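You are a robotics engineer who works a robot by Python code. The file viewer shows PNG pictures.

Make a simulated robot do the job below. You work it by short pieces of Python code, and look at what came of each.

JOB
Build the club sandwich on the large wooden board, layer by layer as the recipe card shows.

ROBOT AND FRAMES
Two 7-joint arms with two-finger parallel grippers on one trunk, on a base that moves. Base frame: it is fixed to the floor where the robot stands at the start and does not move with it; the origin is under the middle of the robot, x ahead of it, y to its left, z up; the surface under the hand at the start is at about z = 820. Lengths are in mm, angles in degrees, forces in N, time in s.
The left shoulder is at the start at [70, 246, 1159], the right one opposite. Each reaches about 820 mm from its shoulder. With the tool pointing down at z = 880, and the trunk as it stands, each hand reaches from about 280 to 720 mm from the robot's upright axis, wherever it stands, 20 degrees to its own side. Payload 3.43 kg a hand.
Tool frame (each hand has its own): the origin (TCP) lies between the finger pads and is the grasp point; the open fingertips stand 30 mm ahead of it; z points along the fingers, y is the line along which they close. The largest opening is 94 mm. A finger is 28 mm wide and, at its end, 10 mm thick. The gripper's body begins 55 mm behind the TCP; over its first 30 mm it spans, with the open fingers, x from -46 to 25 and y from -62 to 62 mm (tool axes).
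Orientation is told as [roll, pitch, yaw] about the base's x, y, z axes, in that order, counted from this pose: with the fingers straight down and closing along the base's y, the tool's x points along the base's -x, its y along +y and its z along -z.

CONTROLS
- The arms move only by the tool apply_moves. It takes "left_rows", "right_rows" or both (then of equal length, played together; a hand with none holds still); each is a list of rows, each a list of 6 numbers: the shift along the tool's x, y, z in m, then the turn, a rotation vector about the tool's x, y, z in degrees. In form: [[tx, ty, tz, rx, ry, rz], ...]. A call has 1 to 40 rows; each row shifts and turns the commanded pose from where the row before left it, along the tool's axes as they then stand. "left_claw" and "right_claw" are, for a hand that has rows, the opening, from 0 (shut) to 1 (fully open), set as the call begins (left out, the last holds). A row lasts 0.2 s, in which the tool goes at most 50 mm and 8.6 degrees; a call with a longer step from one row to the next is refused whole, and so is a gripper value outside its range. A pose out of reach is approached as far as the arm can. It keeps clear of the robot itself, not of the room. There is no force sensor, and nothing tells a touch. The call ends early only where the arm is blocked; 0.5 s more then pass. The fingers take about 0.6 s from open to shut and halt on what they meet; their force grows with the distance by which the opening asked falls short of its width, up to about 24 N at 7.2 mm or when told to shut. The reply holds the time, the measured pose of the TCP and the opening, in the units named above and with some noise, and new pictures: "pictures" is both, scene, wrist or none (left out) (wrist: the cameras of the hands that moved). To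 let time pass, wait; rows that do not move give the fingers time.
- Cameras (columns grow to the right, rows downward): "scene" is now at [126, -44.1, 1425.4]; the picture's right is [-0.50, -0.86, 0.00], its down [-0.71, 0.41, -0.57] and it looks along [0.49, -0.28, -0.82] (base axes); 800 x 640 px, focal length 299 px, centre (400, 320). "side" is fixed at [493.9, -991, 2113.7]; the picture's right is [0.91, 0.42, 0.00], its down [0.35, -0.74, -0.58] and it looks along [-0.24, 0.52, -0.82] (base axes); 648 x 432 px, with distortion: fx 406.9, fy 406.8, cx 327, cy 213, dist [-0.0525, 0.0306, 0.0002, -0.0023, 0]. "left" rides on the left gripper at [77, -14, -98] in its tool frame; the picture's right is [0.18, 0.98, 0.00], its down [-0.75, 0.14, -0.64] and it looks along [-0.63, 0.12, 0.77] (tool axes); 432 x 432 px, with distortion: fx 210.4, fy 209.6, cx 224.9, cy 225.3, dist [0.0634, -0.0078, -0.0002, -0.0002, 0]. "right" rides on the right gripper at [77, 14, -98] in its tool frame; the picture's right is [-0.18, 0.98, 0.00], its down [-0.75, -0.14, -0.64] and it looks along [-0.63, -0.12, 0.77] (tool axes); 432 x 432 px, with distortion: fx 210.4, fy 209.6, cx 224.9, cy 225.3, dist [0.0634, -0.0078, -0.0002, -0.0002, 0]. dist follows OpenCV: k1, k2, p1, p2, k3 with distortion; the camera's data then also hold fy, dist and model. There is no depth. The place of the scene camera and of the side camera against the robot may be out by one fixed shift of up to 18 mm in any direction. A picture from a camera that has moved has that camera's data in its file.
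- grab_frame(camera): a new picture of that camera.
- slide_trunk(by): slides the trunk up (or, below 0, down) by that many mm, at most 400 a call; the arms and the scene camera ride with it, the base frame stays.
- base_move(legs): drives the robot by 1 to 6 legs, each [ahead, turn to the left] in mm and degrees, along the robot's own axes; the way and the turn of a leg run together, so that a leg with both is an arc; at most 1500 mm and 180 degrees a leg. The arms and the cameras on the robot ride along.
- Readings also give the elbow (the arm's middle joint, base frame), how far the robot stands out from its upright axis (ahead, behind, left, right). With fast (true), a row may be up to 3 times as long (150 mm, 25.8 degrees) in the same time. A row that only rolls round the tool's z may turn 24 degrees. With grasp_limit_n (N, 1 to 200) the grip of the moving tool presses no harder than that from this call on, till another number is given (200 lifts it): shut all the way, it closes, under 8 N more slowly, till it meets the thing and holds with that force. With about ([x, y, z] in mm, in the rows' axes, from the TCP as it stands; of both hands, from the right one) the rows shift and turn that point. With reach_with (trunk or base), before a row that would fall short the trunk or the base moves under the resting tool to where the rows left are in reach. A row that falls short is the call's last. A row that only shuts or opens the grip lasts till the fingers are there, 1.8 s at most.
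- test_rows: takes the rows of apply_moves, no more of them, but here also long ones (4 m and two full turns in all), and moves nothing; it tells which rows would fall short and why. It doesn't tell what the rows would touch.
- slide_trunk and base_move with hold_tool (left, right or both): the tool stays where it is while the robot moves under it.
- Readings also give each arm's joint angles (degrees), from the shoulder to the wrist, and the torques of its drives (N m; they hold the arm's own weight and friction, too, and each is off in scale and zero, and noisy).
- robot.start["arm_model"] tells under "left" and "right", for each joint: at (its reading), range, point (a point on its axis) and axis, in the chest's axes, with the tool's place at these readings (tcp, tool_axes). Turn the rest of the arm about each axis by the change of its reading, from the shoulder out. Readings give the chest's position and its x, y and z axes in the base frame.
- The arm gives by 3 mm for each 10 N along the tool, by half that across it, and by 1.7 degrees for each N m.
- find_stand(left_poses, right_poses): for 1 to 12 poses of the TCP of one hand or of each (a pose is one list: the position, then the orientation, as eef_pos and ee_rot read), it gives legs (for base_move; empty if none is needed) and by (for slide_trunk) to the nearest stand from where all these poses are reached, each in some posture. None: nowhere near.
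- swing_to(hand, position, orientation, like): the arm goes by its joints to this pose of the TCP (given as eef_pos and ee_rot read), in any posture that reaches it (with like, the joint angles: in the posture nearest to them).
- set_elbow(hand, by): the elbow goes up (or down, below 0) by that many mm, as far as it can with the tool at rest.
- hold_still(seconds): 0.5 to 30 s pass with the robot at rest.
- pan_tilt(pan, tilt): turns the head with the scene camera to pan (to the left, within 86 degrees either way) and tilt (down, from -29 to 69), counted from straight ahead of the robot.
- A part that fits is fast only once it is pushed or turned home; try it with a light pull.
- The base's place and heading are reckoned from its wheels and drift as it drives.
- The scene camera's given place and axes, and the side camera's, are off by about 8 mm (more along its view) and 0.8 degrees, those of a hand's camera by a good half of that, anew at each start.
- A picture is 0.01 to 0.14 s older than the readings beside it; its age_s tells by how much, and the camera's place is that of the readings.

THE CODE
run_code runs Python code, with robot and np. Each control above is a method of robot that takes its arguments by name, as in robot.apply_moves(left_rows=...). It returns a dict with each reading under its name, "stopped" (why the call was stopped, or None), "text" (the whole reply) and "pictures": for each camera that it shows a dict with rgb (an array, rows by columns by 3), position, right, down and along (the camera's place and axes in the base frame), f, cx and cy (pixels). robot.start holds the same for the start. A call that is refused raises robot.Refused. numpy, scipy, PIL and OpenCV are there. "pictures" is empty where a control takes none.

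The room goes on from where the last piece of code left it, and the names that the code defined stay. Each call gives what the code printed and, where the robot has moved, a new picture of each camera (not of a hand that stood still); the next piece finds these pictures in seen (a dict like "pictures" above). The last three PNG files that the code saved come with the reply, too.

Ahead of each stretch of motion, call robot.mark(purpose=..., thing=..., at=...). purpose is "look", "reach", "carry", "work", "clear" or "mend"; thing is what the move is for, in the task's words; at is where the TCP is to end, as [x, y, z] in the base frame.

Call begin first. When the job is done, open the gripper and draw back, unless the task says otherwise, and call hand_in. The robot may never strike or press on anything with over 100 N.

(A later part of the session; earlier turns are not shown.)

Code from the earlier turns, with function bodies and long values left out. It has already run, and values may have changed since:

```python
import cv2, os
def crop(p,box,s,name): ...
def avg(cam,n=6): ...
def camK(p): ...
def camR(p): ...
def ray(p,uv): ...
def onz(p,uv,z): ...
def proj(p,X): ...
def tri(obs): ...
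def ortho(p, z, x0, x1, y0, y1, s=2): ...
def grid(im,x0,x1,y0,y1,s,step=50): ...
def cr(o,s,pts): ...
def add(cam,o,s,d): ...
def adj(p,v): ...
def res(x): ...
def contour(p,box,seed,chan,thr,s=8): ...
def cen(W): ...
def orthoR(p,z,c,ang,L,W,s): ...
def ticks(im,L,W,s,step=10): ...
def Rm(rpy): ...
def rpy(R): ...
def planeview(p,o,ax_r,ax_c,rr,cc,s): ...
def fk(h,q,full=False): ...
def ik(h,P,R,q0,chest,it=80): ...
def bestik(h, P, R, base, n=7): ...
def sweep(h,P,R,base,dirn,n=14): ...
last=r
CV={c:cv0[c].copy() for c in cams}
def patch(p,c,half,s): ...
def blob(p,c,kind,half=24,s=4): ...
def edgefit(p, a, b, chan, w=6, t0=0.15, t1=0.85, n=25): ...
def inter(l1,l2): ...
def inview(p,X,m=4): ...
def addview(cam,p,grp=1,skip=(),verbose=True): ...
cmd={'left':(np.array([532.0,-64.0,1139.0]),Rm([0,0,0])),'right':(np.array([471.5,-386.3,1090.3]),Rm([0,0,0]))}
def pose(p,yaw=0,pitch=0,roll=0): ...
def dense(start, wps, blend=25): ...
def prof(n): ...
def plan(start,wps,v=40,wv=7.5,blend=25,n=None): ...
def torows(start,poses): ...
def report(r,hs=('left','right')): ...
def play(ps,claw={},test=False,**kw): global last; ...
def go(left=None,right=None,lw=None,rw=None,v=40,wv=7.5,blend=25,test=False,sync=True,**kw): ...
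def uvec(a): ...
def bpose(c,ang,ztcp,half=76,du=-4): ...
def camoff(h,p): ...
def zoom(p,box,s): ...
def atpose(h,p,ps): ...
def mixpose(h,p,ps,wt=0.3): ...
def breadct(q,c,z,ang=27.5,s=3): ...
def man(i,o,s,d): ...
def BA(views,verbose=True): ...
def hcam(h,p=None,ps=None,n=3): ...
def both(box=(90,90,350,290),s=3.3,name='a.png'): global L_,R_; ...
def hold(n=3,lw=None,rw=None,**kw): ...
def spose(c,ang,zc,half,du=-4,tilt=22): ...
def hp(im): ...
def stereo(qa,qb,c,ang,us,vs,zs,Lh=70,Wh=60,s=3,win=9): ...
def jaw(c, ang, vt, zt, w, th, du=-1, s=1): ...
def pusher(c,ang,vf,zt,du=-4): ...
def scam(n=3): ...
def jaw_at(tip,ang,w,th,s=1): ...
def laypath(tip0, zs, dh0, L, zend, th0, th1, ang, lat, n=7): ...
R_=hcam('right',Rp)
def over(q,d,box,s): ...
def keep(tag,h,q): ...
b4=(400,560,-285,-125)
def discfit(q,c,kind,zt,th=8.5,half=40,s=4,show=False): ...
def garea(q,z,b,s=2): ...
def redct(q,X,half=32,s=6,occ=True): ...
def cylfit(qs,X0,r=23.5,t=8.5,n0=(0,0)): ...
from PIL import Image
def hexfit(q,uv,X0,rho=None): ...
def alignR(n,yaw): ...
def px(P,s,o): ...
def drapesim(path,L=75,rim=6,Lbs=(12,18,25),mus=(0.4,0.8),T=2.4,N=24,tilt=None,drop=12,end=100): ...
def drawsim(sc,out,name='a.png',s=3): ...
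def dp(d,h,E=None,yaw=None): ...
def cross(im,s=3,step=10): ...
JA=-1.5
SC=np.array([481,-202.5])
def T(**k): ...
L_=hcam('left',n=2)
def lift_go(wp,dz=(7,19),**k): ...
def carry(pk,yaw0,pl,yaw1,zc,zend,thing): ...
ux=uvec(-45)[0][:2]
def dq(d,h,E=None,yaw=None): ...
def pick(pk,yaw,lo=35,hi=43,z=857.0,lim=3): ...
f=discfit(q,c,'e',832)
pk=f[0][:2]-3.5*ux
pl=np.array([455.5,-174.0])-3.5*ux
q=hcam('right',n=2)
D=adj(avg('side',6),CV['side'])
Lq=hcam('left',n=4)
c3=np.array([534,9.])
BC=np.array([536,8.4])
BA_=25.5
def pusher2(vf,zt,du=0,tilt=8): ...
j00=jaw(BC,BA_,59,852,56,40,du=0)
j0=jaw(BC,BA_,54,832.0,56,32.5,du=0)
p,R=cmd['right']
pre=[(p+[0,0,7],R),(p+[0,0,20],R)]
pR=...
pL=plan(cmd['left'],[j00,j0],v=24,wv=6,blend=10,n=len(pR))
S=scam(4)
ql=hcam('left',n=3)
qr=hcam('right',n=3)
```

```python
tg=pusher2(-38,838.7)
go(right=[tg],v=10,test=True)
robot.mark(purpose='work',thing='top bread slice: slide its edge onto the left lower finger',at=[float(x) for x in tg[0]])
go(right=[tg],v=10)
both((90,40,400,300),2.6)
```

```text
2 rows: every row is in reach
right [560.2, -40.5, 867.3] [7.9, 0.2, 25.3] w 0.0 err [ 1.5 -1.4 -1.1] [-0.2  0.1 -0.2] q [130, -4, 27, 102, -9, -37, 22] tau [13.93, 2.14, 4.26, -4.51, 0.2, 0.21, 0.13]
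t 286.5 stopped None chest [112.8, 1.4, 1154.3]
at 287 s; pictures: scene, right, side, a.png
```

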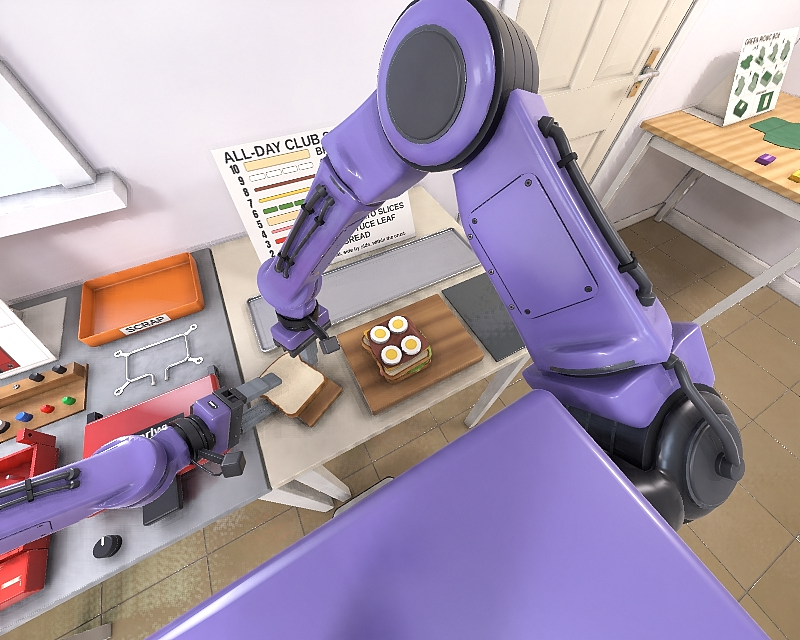

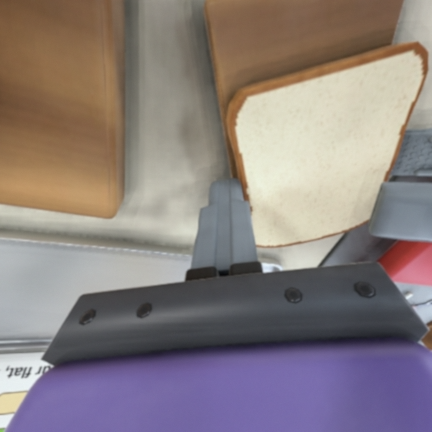

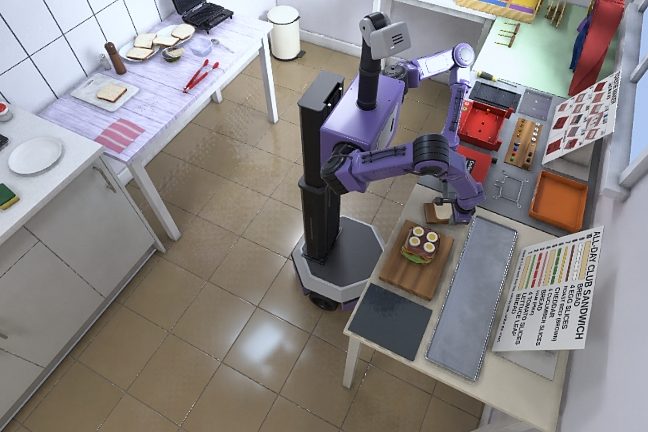

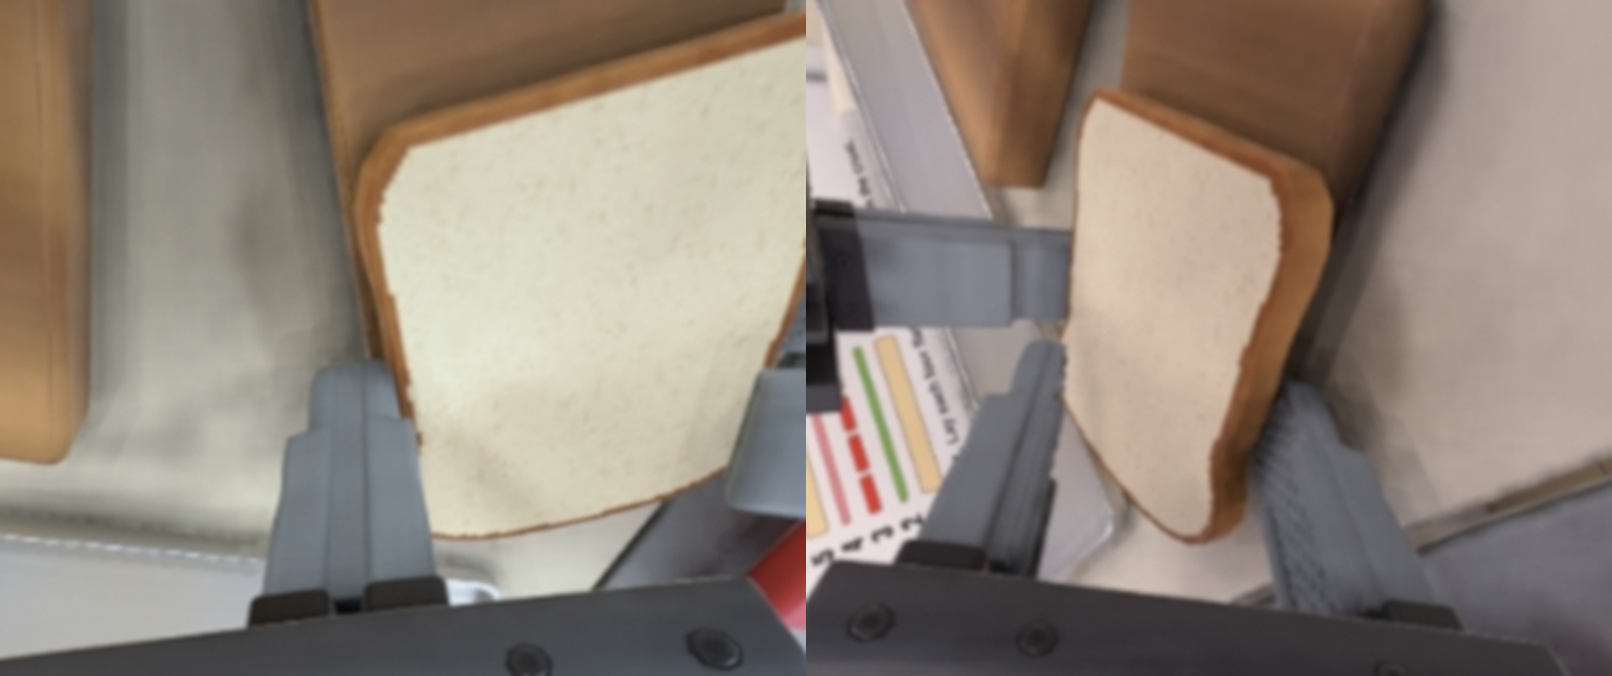

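```python
crop(L_,(180,120,330,270),6,'l.png')
crop(ql,(180,120,330,270),6,'l0.png')
```

```text
at 287 s; pictures: l.png, l0.png
```

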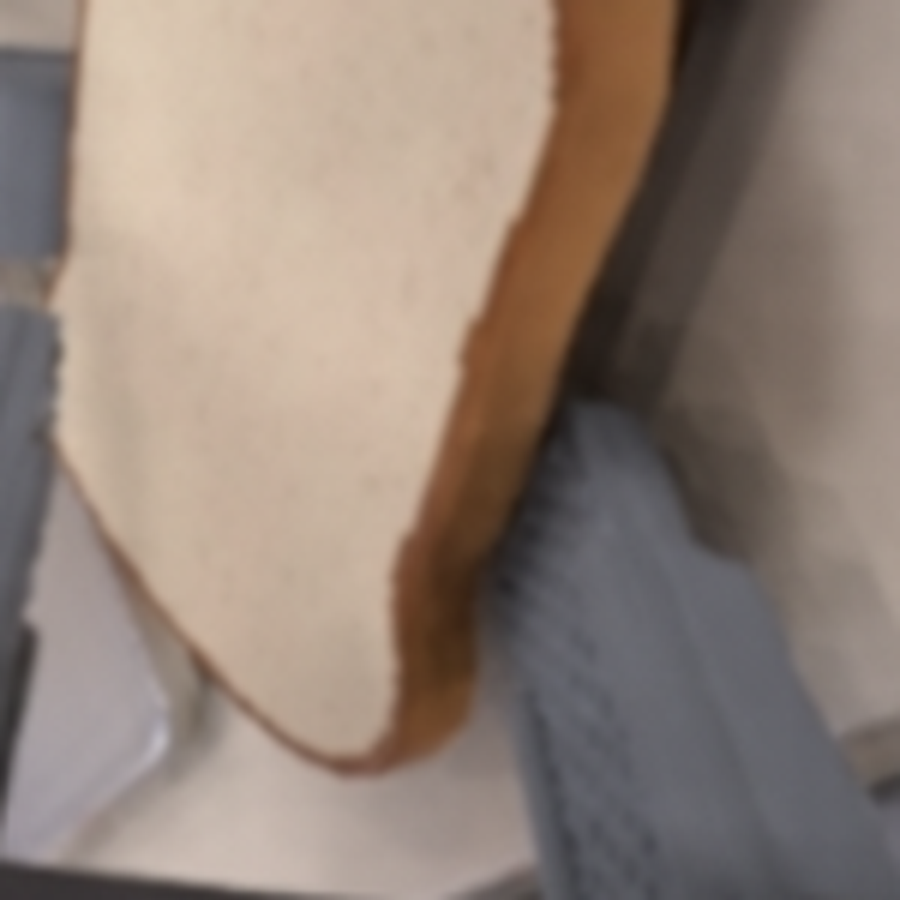

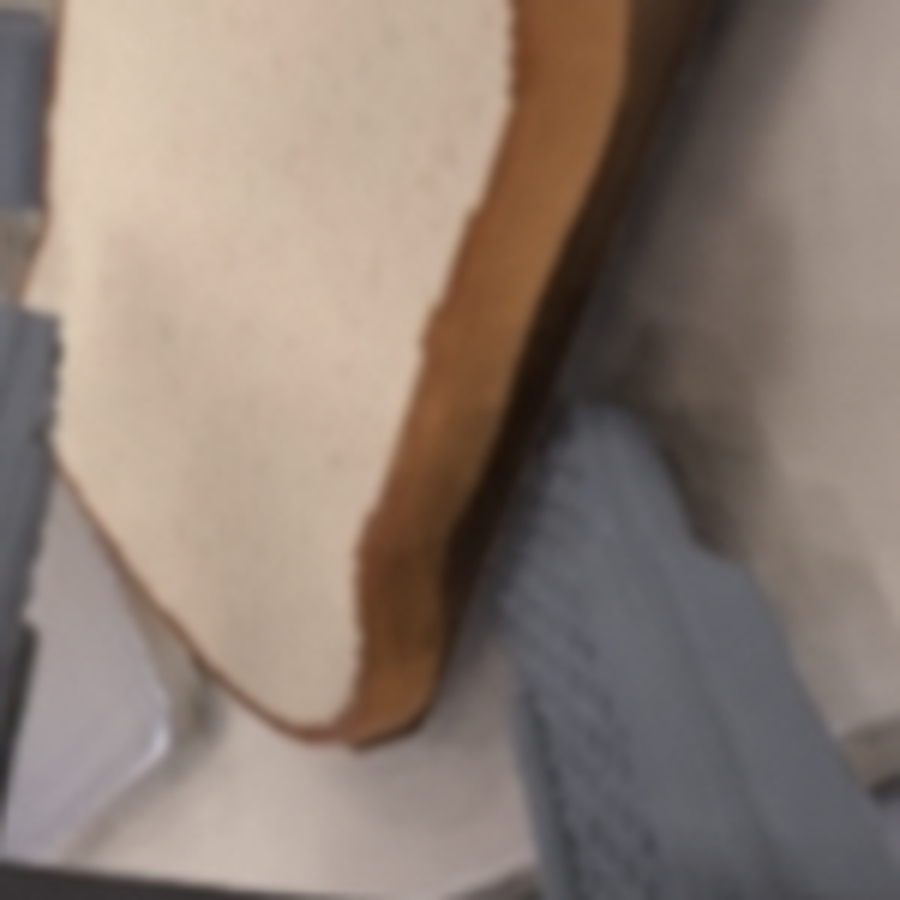

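```python
ims=[cross(orthoR(q,846.5,BC,BA_,75,90,3)) for q in (qr,R_,ql,L_)]
Image.fromarray(np.vstack([np.hstack(ims[:2]),np.hstack(ims[2:])])).save('a.png')
u,v=uvec(BA_)
im=np.array(Image.fromarray(L_['rgb']).crop((180,120,330,270)).resize((900,900),Image.LANCZOS))
def pp(q,P,o=(180,120),s=6): return [tuple(int(x) for x in (a-np.array(o)+.5)*s-.5) for a in proj(q,np.array(P))]
for vv,zz,col in [(54,832,(255,0,0)),(54,833.5,(0,255,0)),(60,833.5,(0,0,255)),(54,846.5,(0,255,0)),(60,846.5,(0,0,255))]:
    P=[np.r_[BC,zz]+vv*v+uu*u for uu in (-14,14)]
    a,b=pp(L_,P); cv2.line(im,a,b,col,1)
Image.fromarray(im).save('l.png')
```

```text
at 287 s; pictures: a.png, l.png
```

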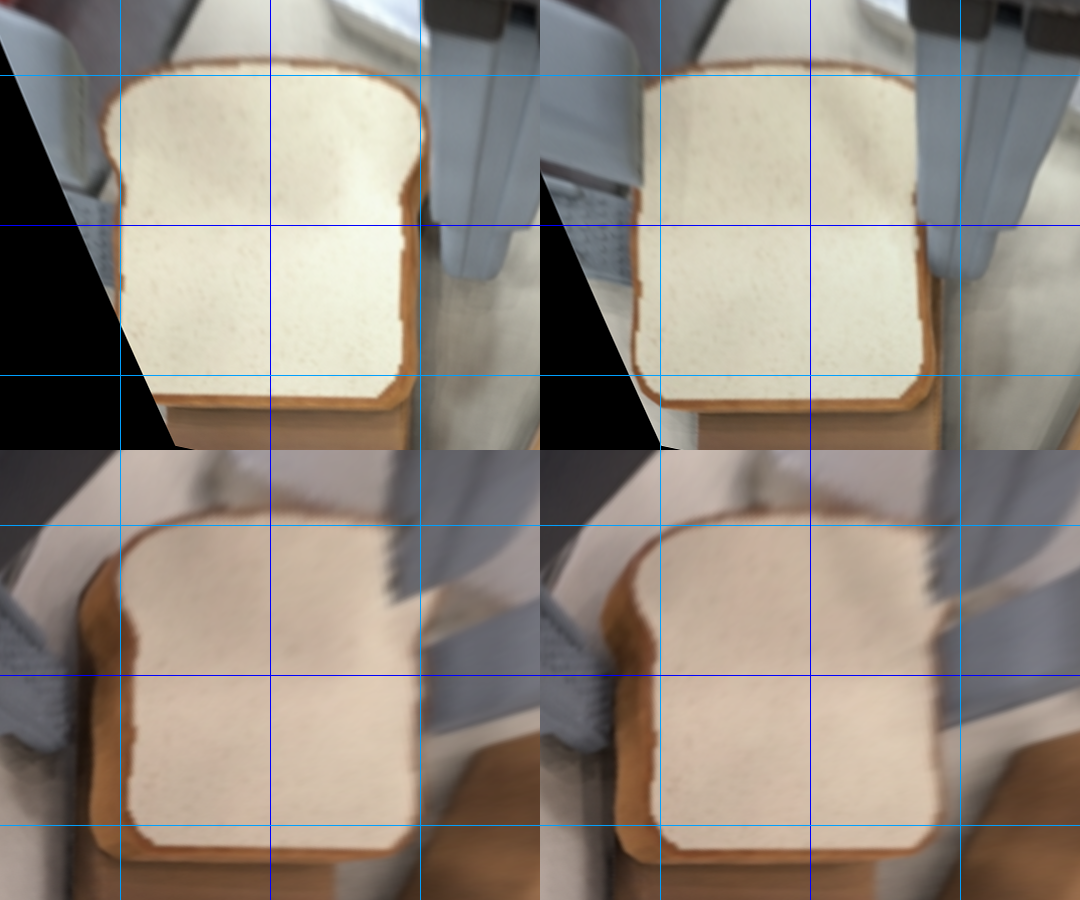

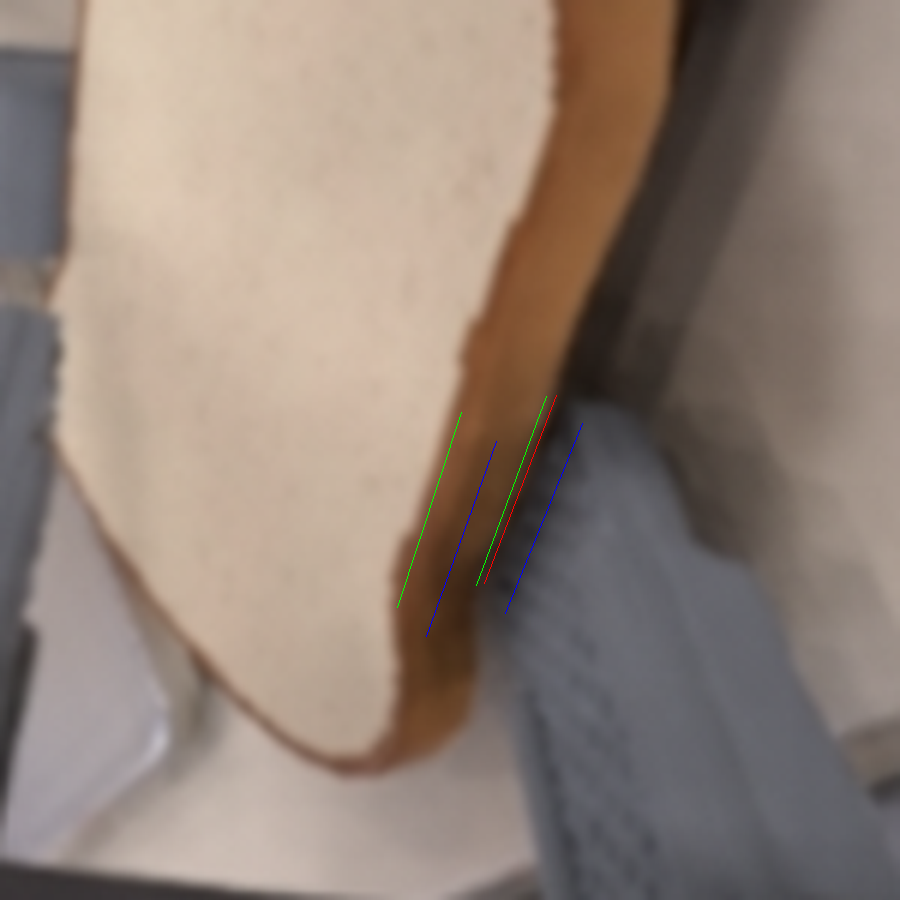

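```python
vfs=[-35,-31.5,-27.5,-23.5,-19.5,-16.5]
ls=[(53.3,832,32.5),(53,832.7,32.1),(52.7,835.5,30.4),(52.4,839.5,28),(52.2,843.3,25.7),(52,846,24)]
ps={'right':[pusher2(f,838.7) for f in vfs],'left':[jaw(BC,BA_,a,z,56,th,du=0) for a,z,th in ls]}
play(ps,test=True)
robot.mark(purpose='work',thing='top bread slice: slide its edge into the left jaw',at=[float(x) for x in ps['right'][-1][0]])
play(ps)
both((90,40,400,300),2.6)
```

```text
6 rows: every row is in reach
right [551.6, -19.8, 868.7] [7.9, 0.2, 25.3] w 0.0 err [ 2.2 -0.1  0.3] [-0.2  0.1 -0.2] q [130, -7, 28, 102, -8, -37, 24] tau [13.74, 2.83, 3.92, -4.41, 0.17, 0.18, 0.1]
left [507.9, 68.2, 881.7] [-65.9, 0.2, 25.5] w 56.4 err [ 1.2 -1.6 -2.1] [ 0.   0.2 -0. ] q [83, 66, 57, 131, -46, 10, 15] tau [6.91, 0.66, 8.59, 4.05, -0.2, 0.22, 0.04]
t 288.2 stopped None chest [112.8, 1.7, 1154.3]
at 288 s; pictures: scene, right, left, side, a.png
```

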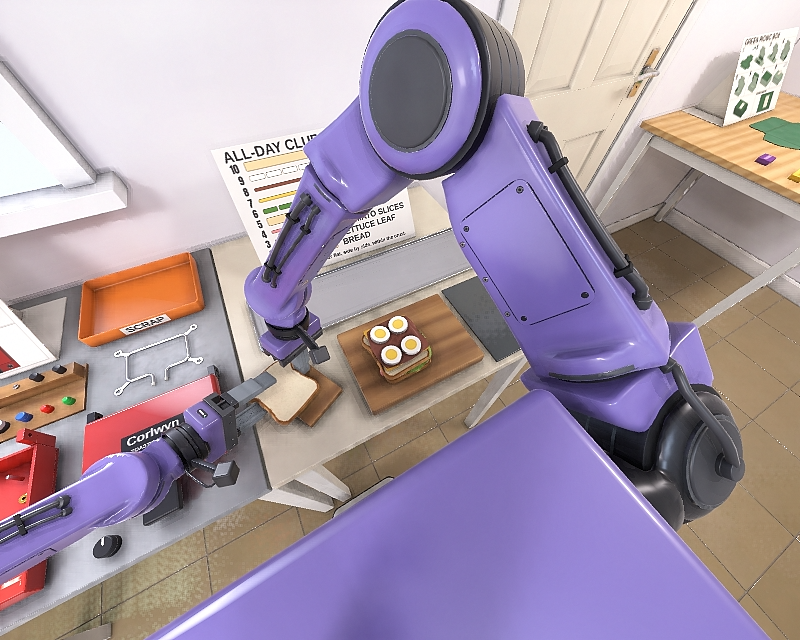

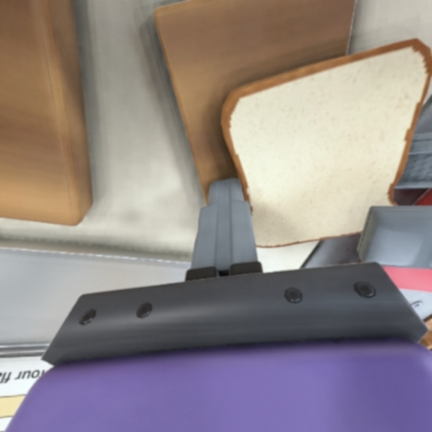

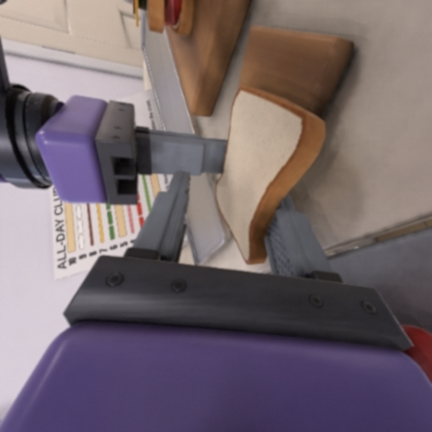

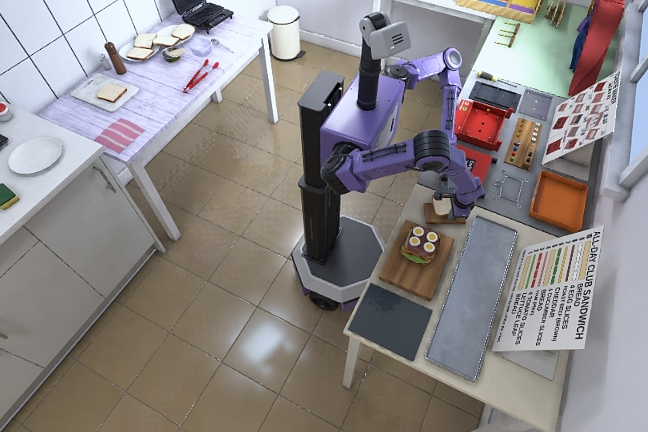

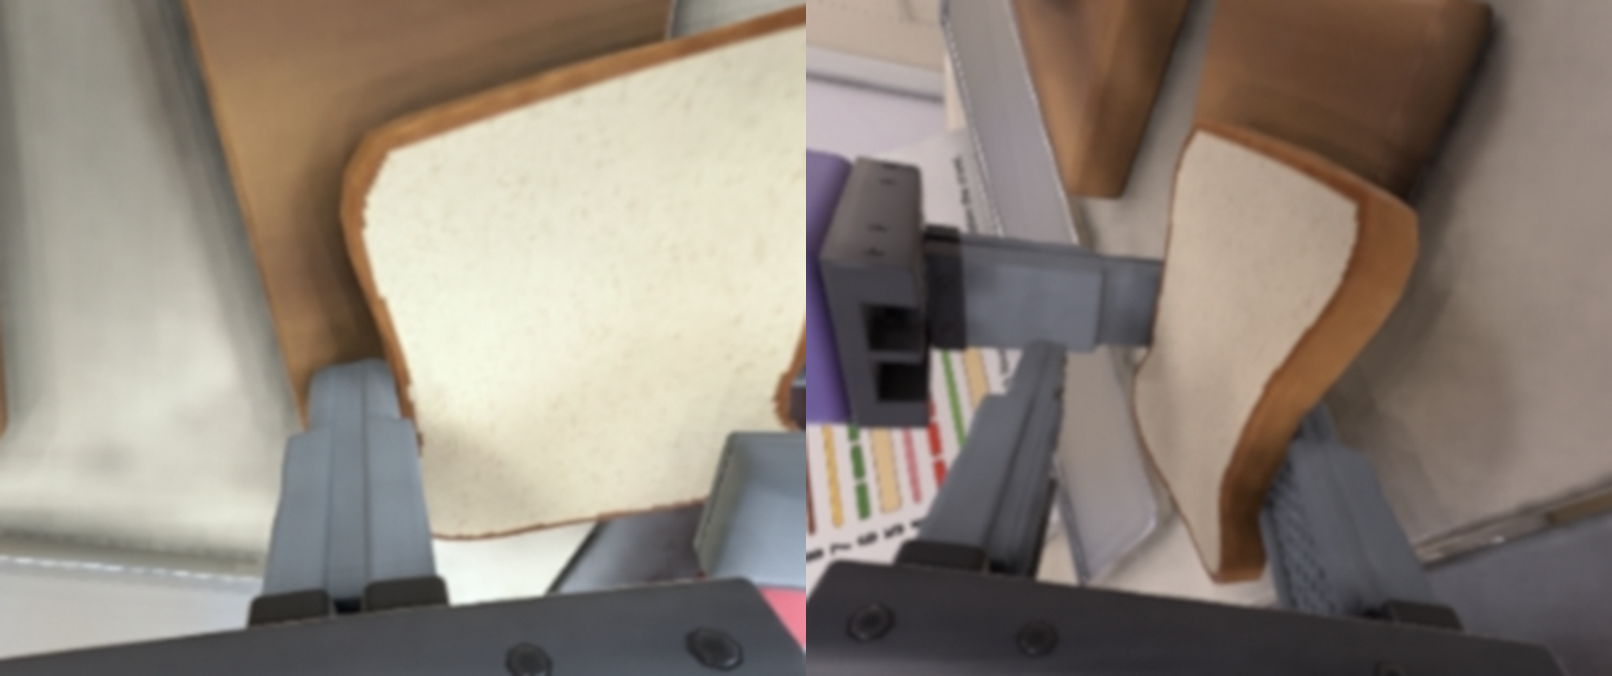

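```python
im=np.array(Image.fromarray(L_['rgb']).crop((200,140,350,290)).resize((900,900),Image.LANCZOS))
p,R=cmd['left']
for d,col in [(0,(255,0,0)),(10,(0,255,0)),(20,(0,0,255)),(30,(255,255,0))]:
    P=[p+R@np.array([x,28,30-d]) for x in (-14,14)]
    a,b=pp(L_,P,(200,140)); cv2.line(im,a,b,col,1)
Image.fromarray(im).save('l.png')
ims=[cross(orthoR(R_,z,BC+25*v,BA_,75,90,3)) for z in (850,865)]
Image.fromarray(np.hstack(ims)).save('a.png')
```

```text
Traceback (most recent call last):
  File "code156", line 7, in <module>
    ims=[cross(orthoR(R_,z,BC+25*v,BA_,75,90,3)) for z in (850,865)]
                           ~~^~~~~
ValueError: operands could not be broadcast together with shapes (2,) (3,)
at 288 s; pictures: l.png
```

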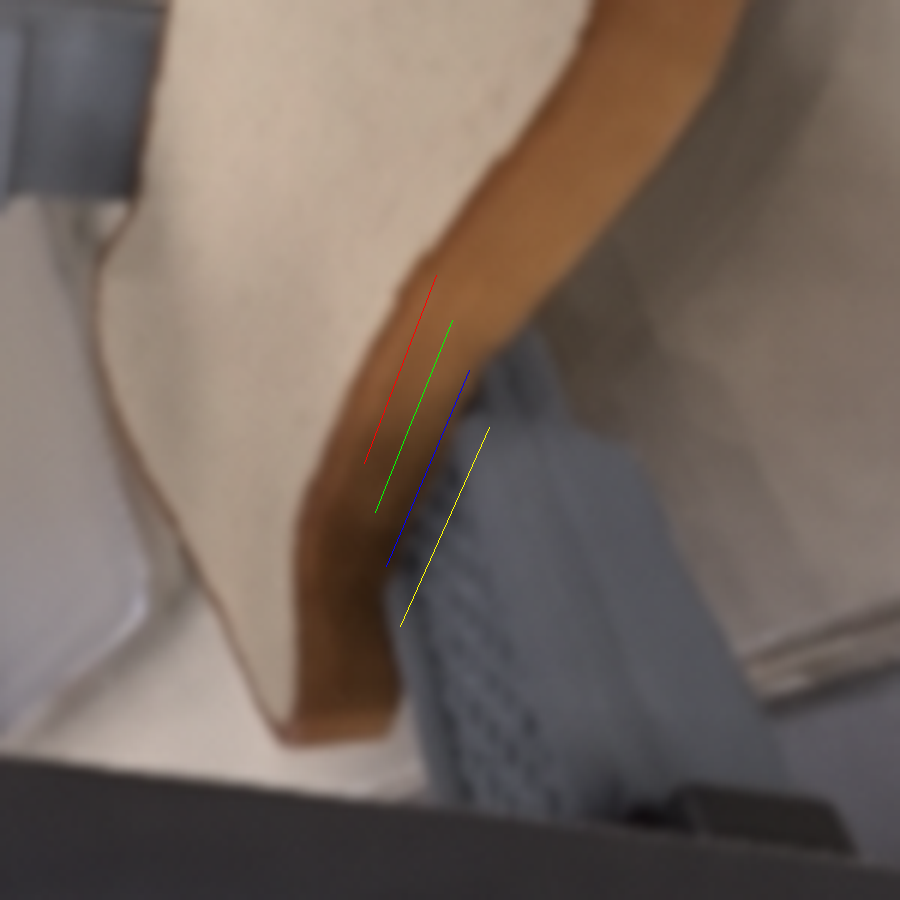

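```python
RP=(np.array([505.,-345,978]),Rm([25,0,0]))
w1=pusher2(-22,885); w2=(np.array([548.,-85,978]),Rm([12,0,19]))
pr=[pusher2(-14,838.7)]
pr+=plan(pr[0],[w1,w2,RP],45,7.5,30)
for p_,R_m in pr: print(np.round(p_+R_m@[0,0,30.]))
ps={'right':pr,'left':[cmd['left']]*len(pr)}
play(ps,test=True)
```

```text
[547. -14. 839.]
[548. -17. 861.]
[549. -31. 895.]
[547. -57. 925.]
[544. -91. 946.]
[ 538. -130.  949.]
[ 531. -169.  949.]
[ 525. -208.  950.]
[ 518. -248.  950.]
[ 512. -287.  950.]
[ 507. -317.  951.]
[ 505. -332.  951.]
12 rows: every row is in reach
at 288 s; pictures: scene, side
```

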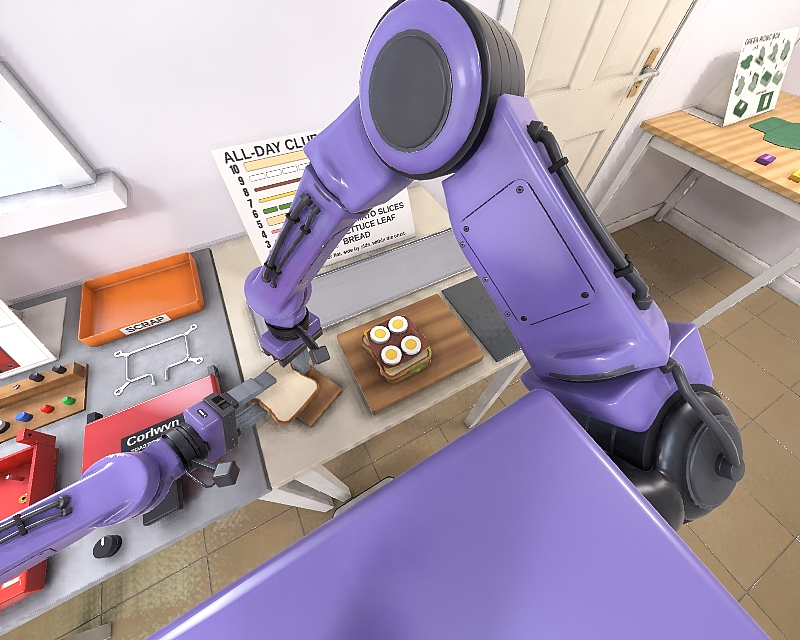

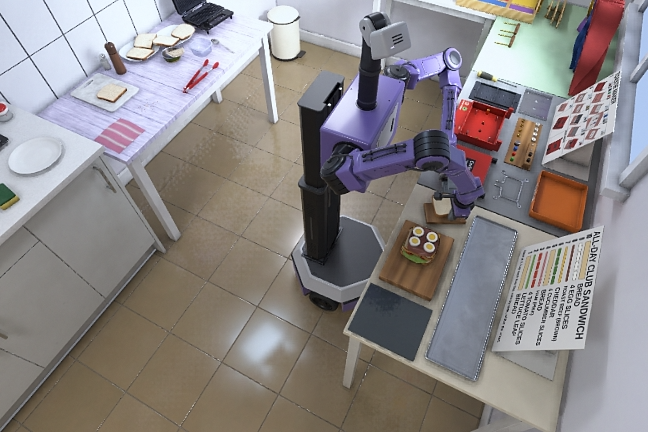

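```python
w1=pusher2(-30,880)
pr=[cmd['right']]+plan(cmd['right'],[pusher2(-22,845),w1,w2,RP],45,7.5,20)
print([np.round(p_+R_m@[0,0,30.]).tolist() for p_,R_m in pr])
ps={'right':pr,'left':[cmd['left']]*len(pr)}
t=play(ps,test=True)
assert 'every row' in t
robot.mark(purpose='clear',thing='top bread slice: pusher leaves as the left jaw closes',at=[float(x) for x in RP[0]])
play(ps,{'left':20})
robot.mark(purpose='reach',thing='top bread slice',at=[float(x) for x in cmd['left'][0]])
play({'left':[cmd['left']]},{'left':10},grasp_limit_n=5)
both((90,40,400,300),2.6)
```

```text
[[548.0, -16.0, 839.0], [551.0, -24.0, 859.0], [552.0, -38.0, 892.0], [549.0, -61.0, 925.0], [544.0, -92.0, 948.0], [537.0, -131.0, 949.0], [531.0, -170.0, 949.0], [525.0, -209.0, 950.0], [518.0, -248.0, 950.0], [512.0, -287.0, 950.0], [507.0, -317.0, 951.0], [505.0, -332.0, 951.0]]
12 rows: every row is in reach
right [506.3, -346.5, 977.9] [25.1, 0.1, -0.2] w 0.0 err [ 1.3 -1.5 -0.1] [ 0.1  0.1 -0.2] q [170, 38, -19, 119, 3, -57, -2] tau [7.85, -9.35, 5.42, -4.57, 0.32, 0.02, 0.15]
left [507.1, 68.9, 884.7] [-65.9, 0.2, 25.5] w 19.5 err [ 0.4 -0.9  0.9] [ 0.   0.2 -0. ] q [84, 66, 57, 131, -45, 10, 15] tau [7.57, 0.04, 7.99, 4.31, -0.06, 0.41, 0.02]
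t 291.4 stopped None chest [112.6, 0.9, 1154.1]
left [507.4, 69.0, 884.3] [-65.9, 0.3, 25.5] w 8.4 err [ 0.7 -0.8  0.5] [-0.   0.3 -0. ] q [84, 66, 57, 131, -45, 10, 15] tau [6.78, 0.76, 8.78, 3.73, -0.16, 0.22, 0.06]
t 292.3 stopped None chest [112.8, 1.3, 1154.2]
at 292 s; pictures: scene, right, left, side, a.png
```

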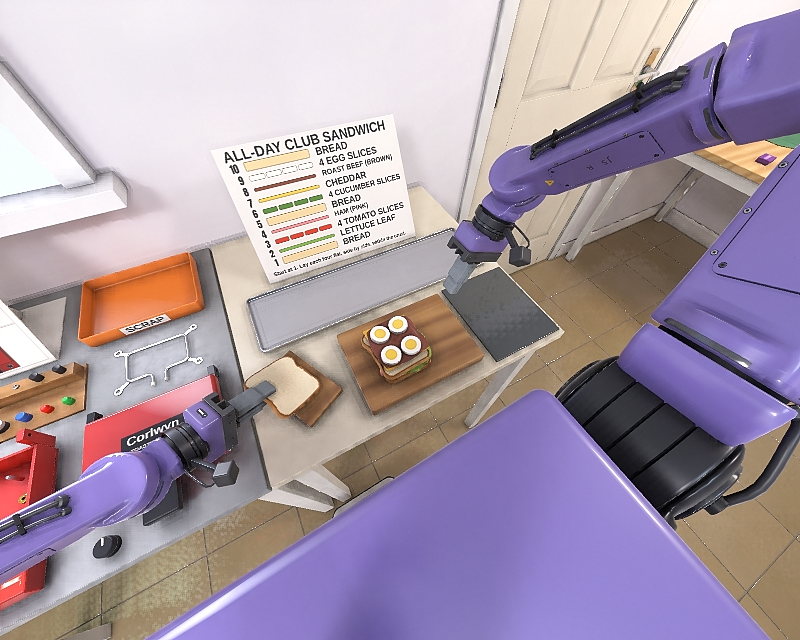

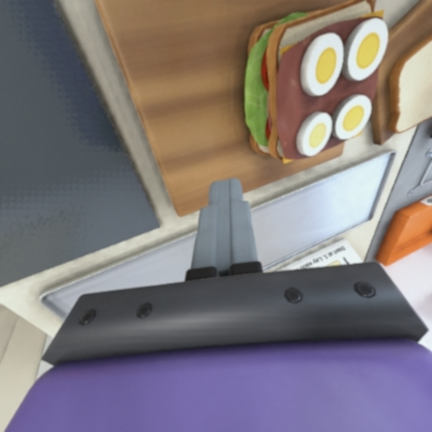

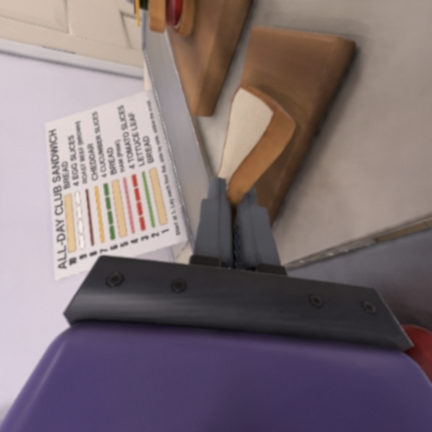

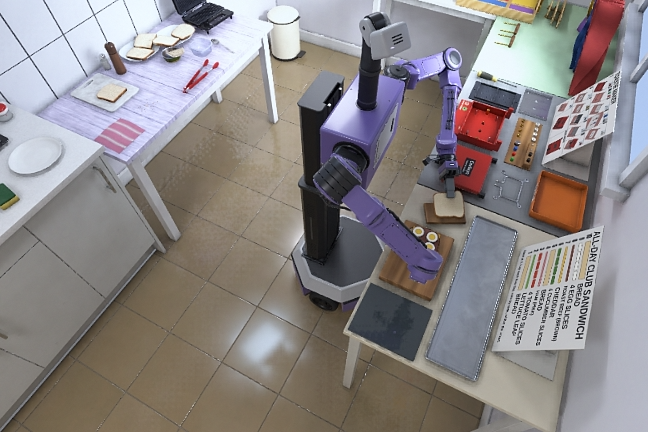

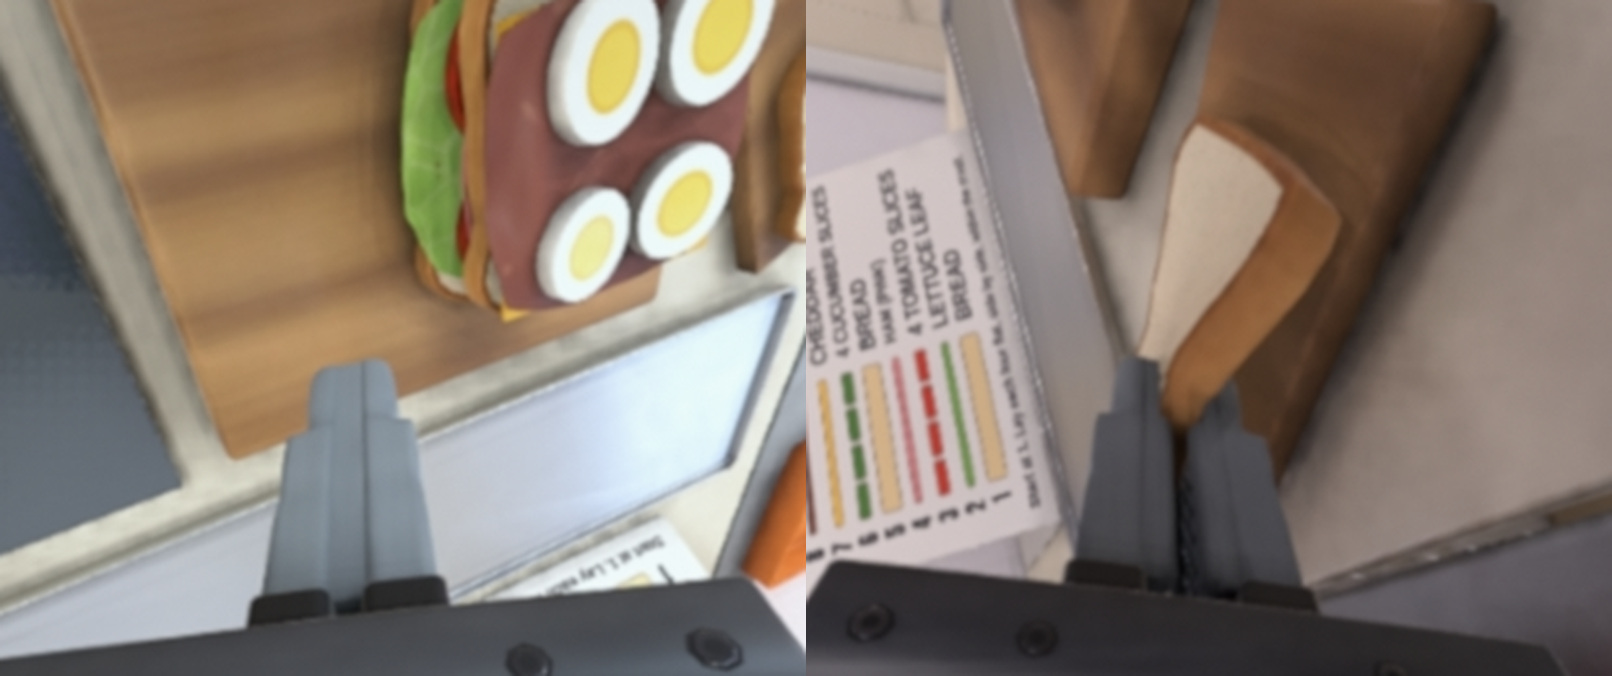

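```python
S_=scam(4)
im1=cross(orthoR(S_,866,np.array(BC)+25*v[:2],BA_,80,90,4),s=4)
Image.fromarray(im1).save('a.png')
crop(L_,(180,70,330,250),5,'l.png')
print(SC,JA)
```

```text
[ 481.  -202.5] -1.5
at 292 s; pictures: a.png, l.png
```

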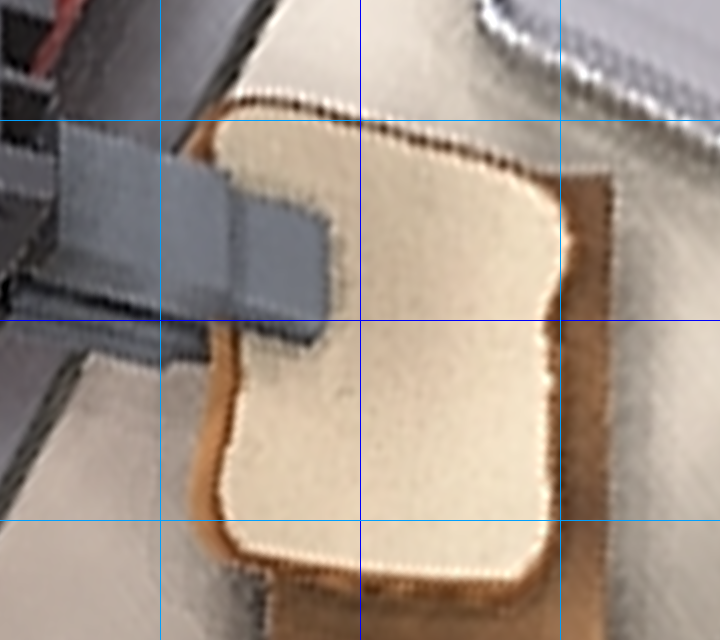

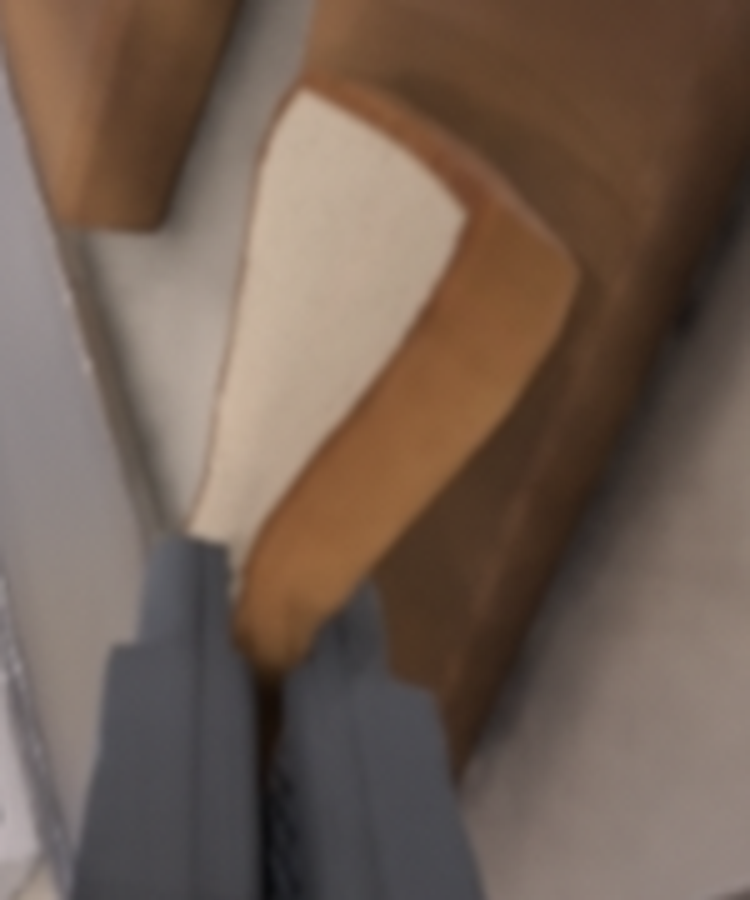

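```python
SC3=np.array([482.,-198.5]); JA3=-0.5
wps=[jaw(BC,BA_,36,915,10,24,du=0),jaw(BC,BA_-8,0,985,10,21,du=0),jaw((492,-130),5,0,1004,10,20,du=0),jaw(SC3,JA3,-28,995,10,20,du=1)]
pl=plan(cmd['left'],wps,30,7.5,25)
print([np.round(p_+R_m@[0,5,30.]).tolist() for p_,R_m in pl])
t=play({'left':pl},test=True)
assert 'every row' in t
robot.mark(purpose='carry',thing='top bread slice',at=[float(x) for x in wps[-1][0]])
play({'left':pl})
both((120,0,432,260),2.6)
```

```text
[[519.0, 45.0, 883.0], [521.0, 41.0, 908.0], [525.0, 32.0, 935.0], [531.0, 20.0, 961.0], [533.0, 1.0, 983.0], [525.0, -26.0, 990.0], [516.0, -54.0, 994.0], [508.0, -81.0, 997.0], [499.0, -109.0, 1001.0], [492.0, -137.0, 1003.0], [489.0, -165.0, 1001.0], [486.0, -194.0, 998.0], [484.0, -215.0, 996.0], [483.0, -227.0, 995.0]]
14 rows: every row is in reach
left [483.5, -202.4, 1010.4] [-70.0, 0.0, -0.6] w 10.3 err [ 0.5 -2.4  0.4] [-0.   0.  -0.1] q [100, 14, 69, 109, -20, 2, 23] tau [10.4, 1.35, 11.43, -1.36, -0.1, 0.38, 0.03]
t 295.8 stopped None chest [112.8, 1.3, 1154.1]
at 296 s; pictures: scene, left, side, a.png
```

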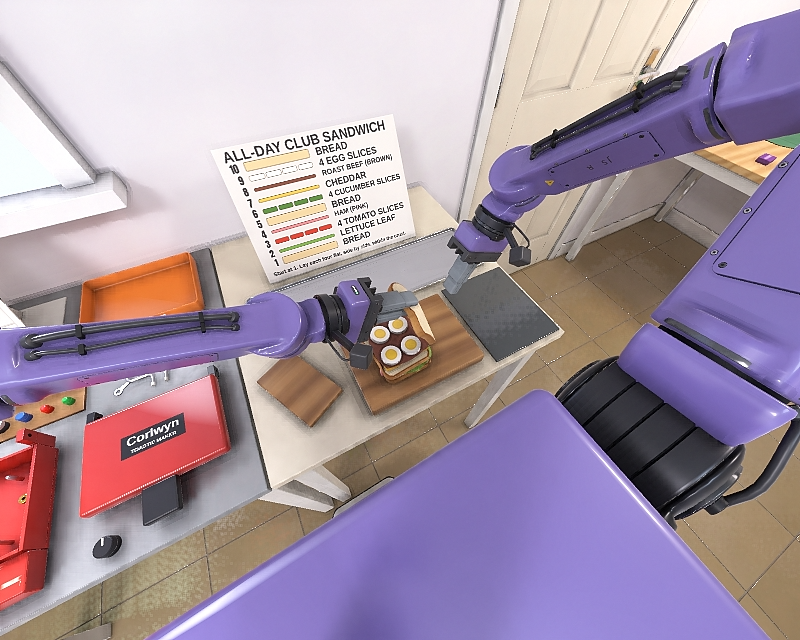

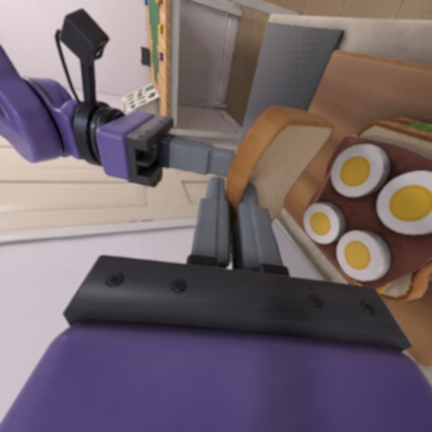

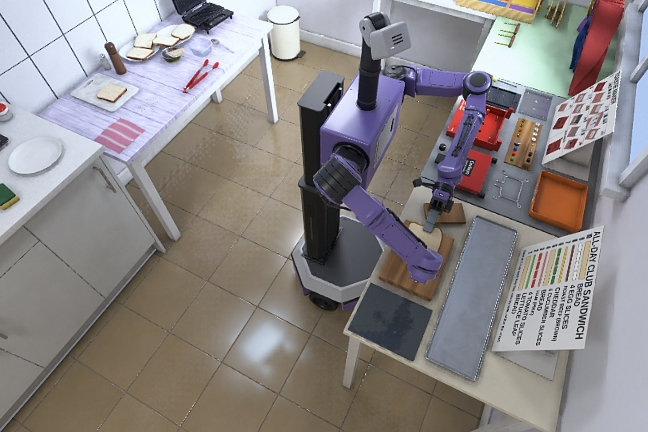

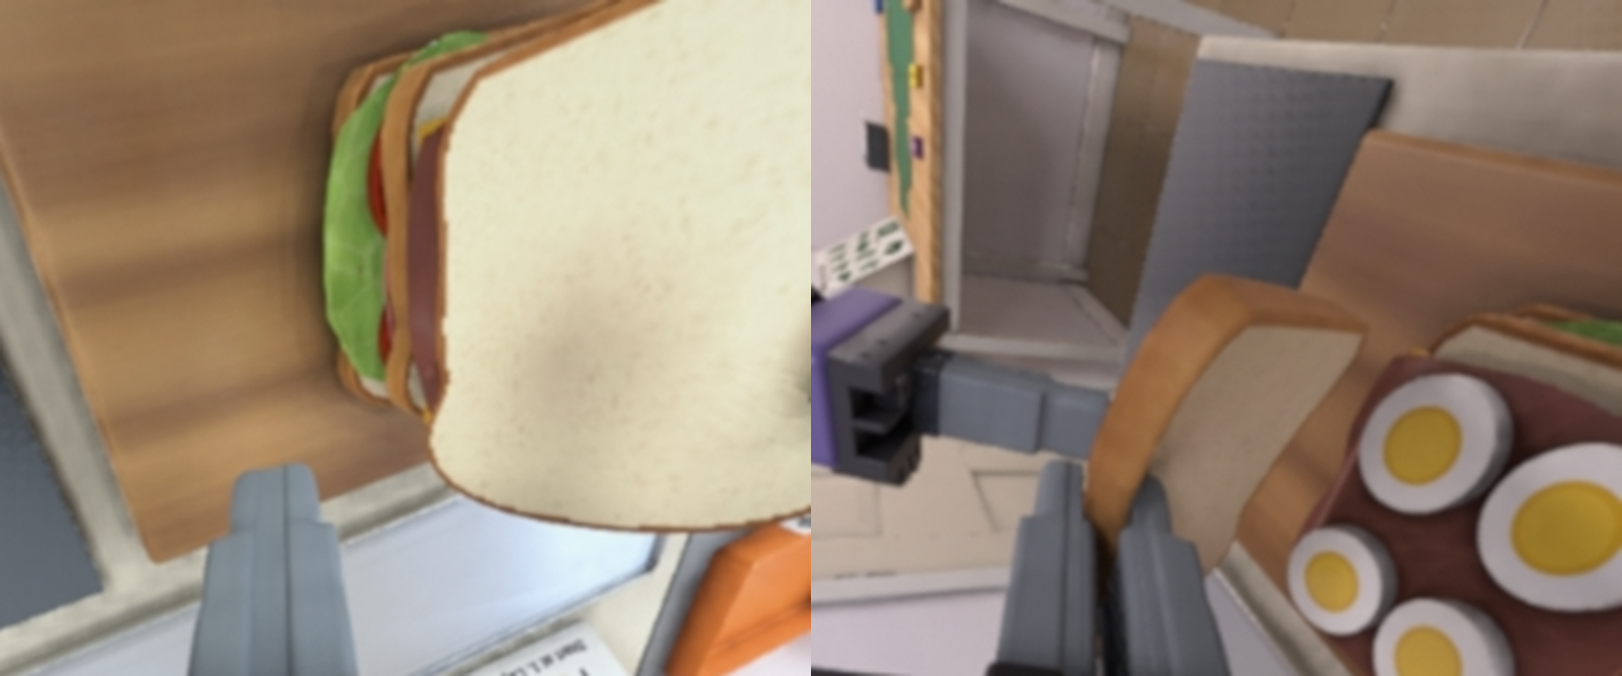

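```python
S_=scam(5)
crop(S_,(360,260,470,400),7,'s.png')
crop(L_,(200,80,360,240),5.5,'l.png')
crop(R_,(232,0,432,220),4.5,'r.png')
print(S_['position'],L_['position'],R_['position'])
```

```text
[ 227.79252977  -47.67702612 1401.72866169] [ 404.31460645 -111.40343634 1061.20296623] [ 426.94974871 -373.7699973  1070.77713328]
at 296 s; pictures: s.png, l.png, r.png
```

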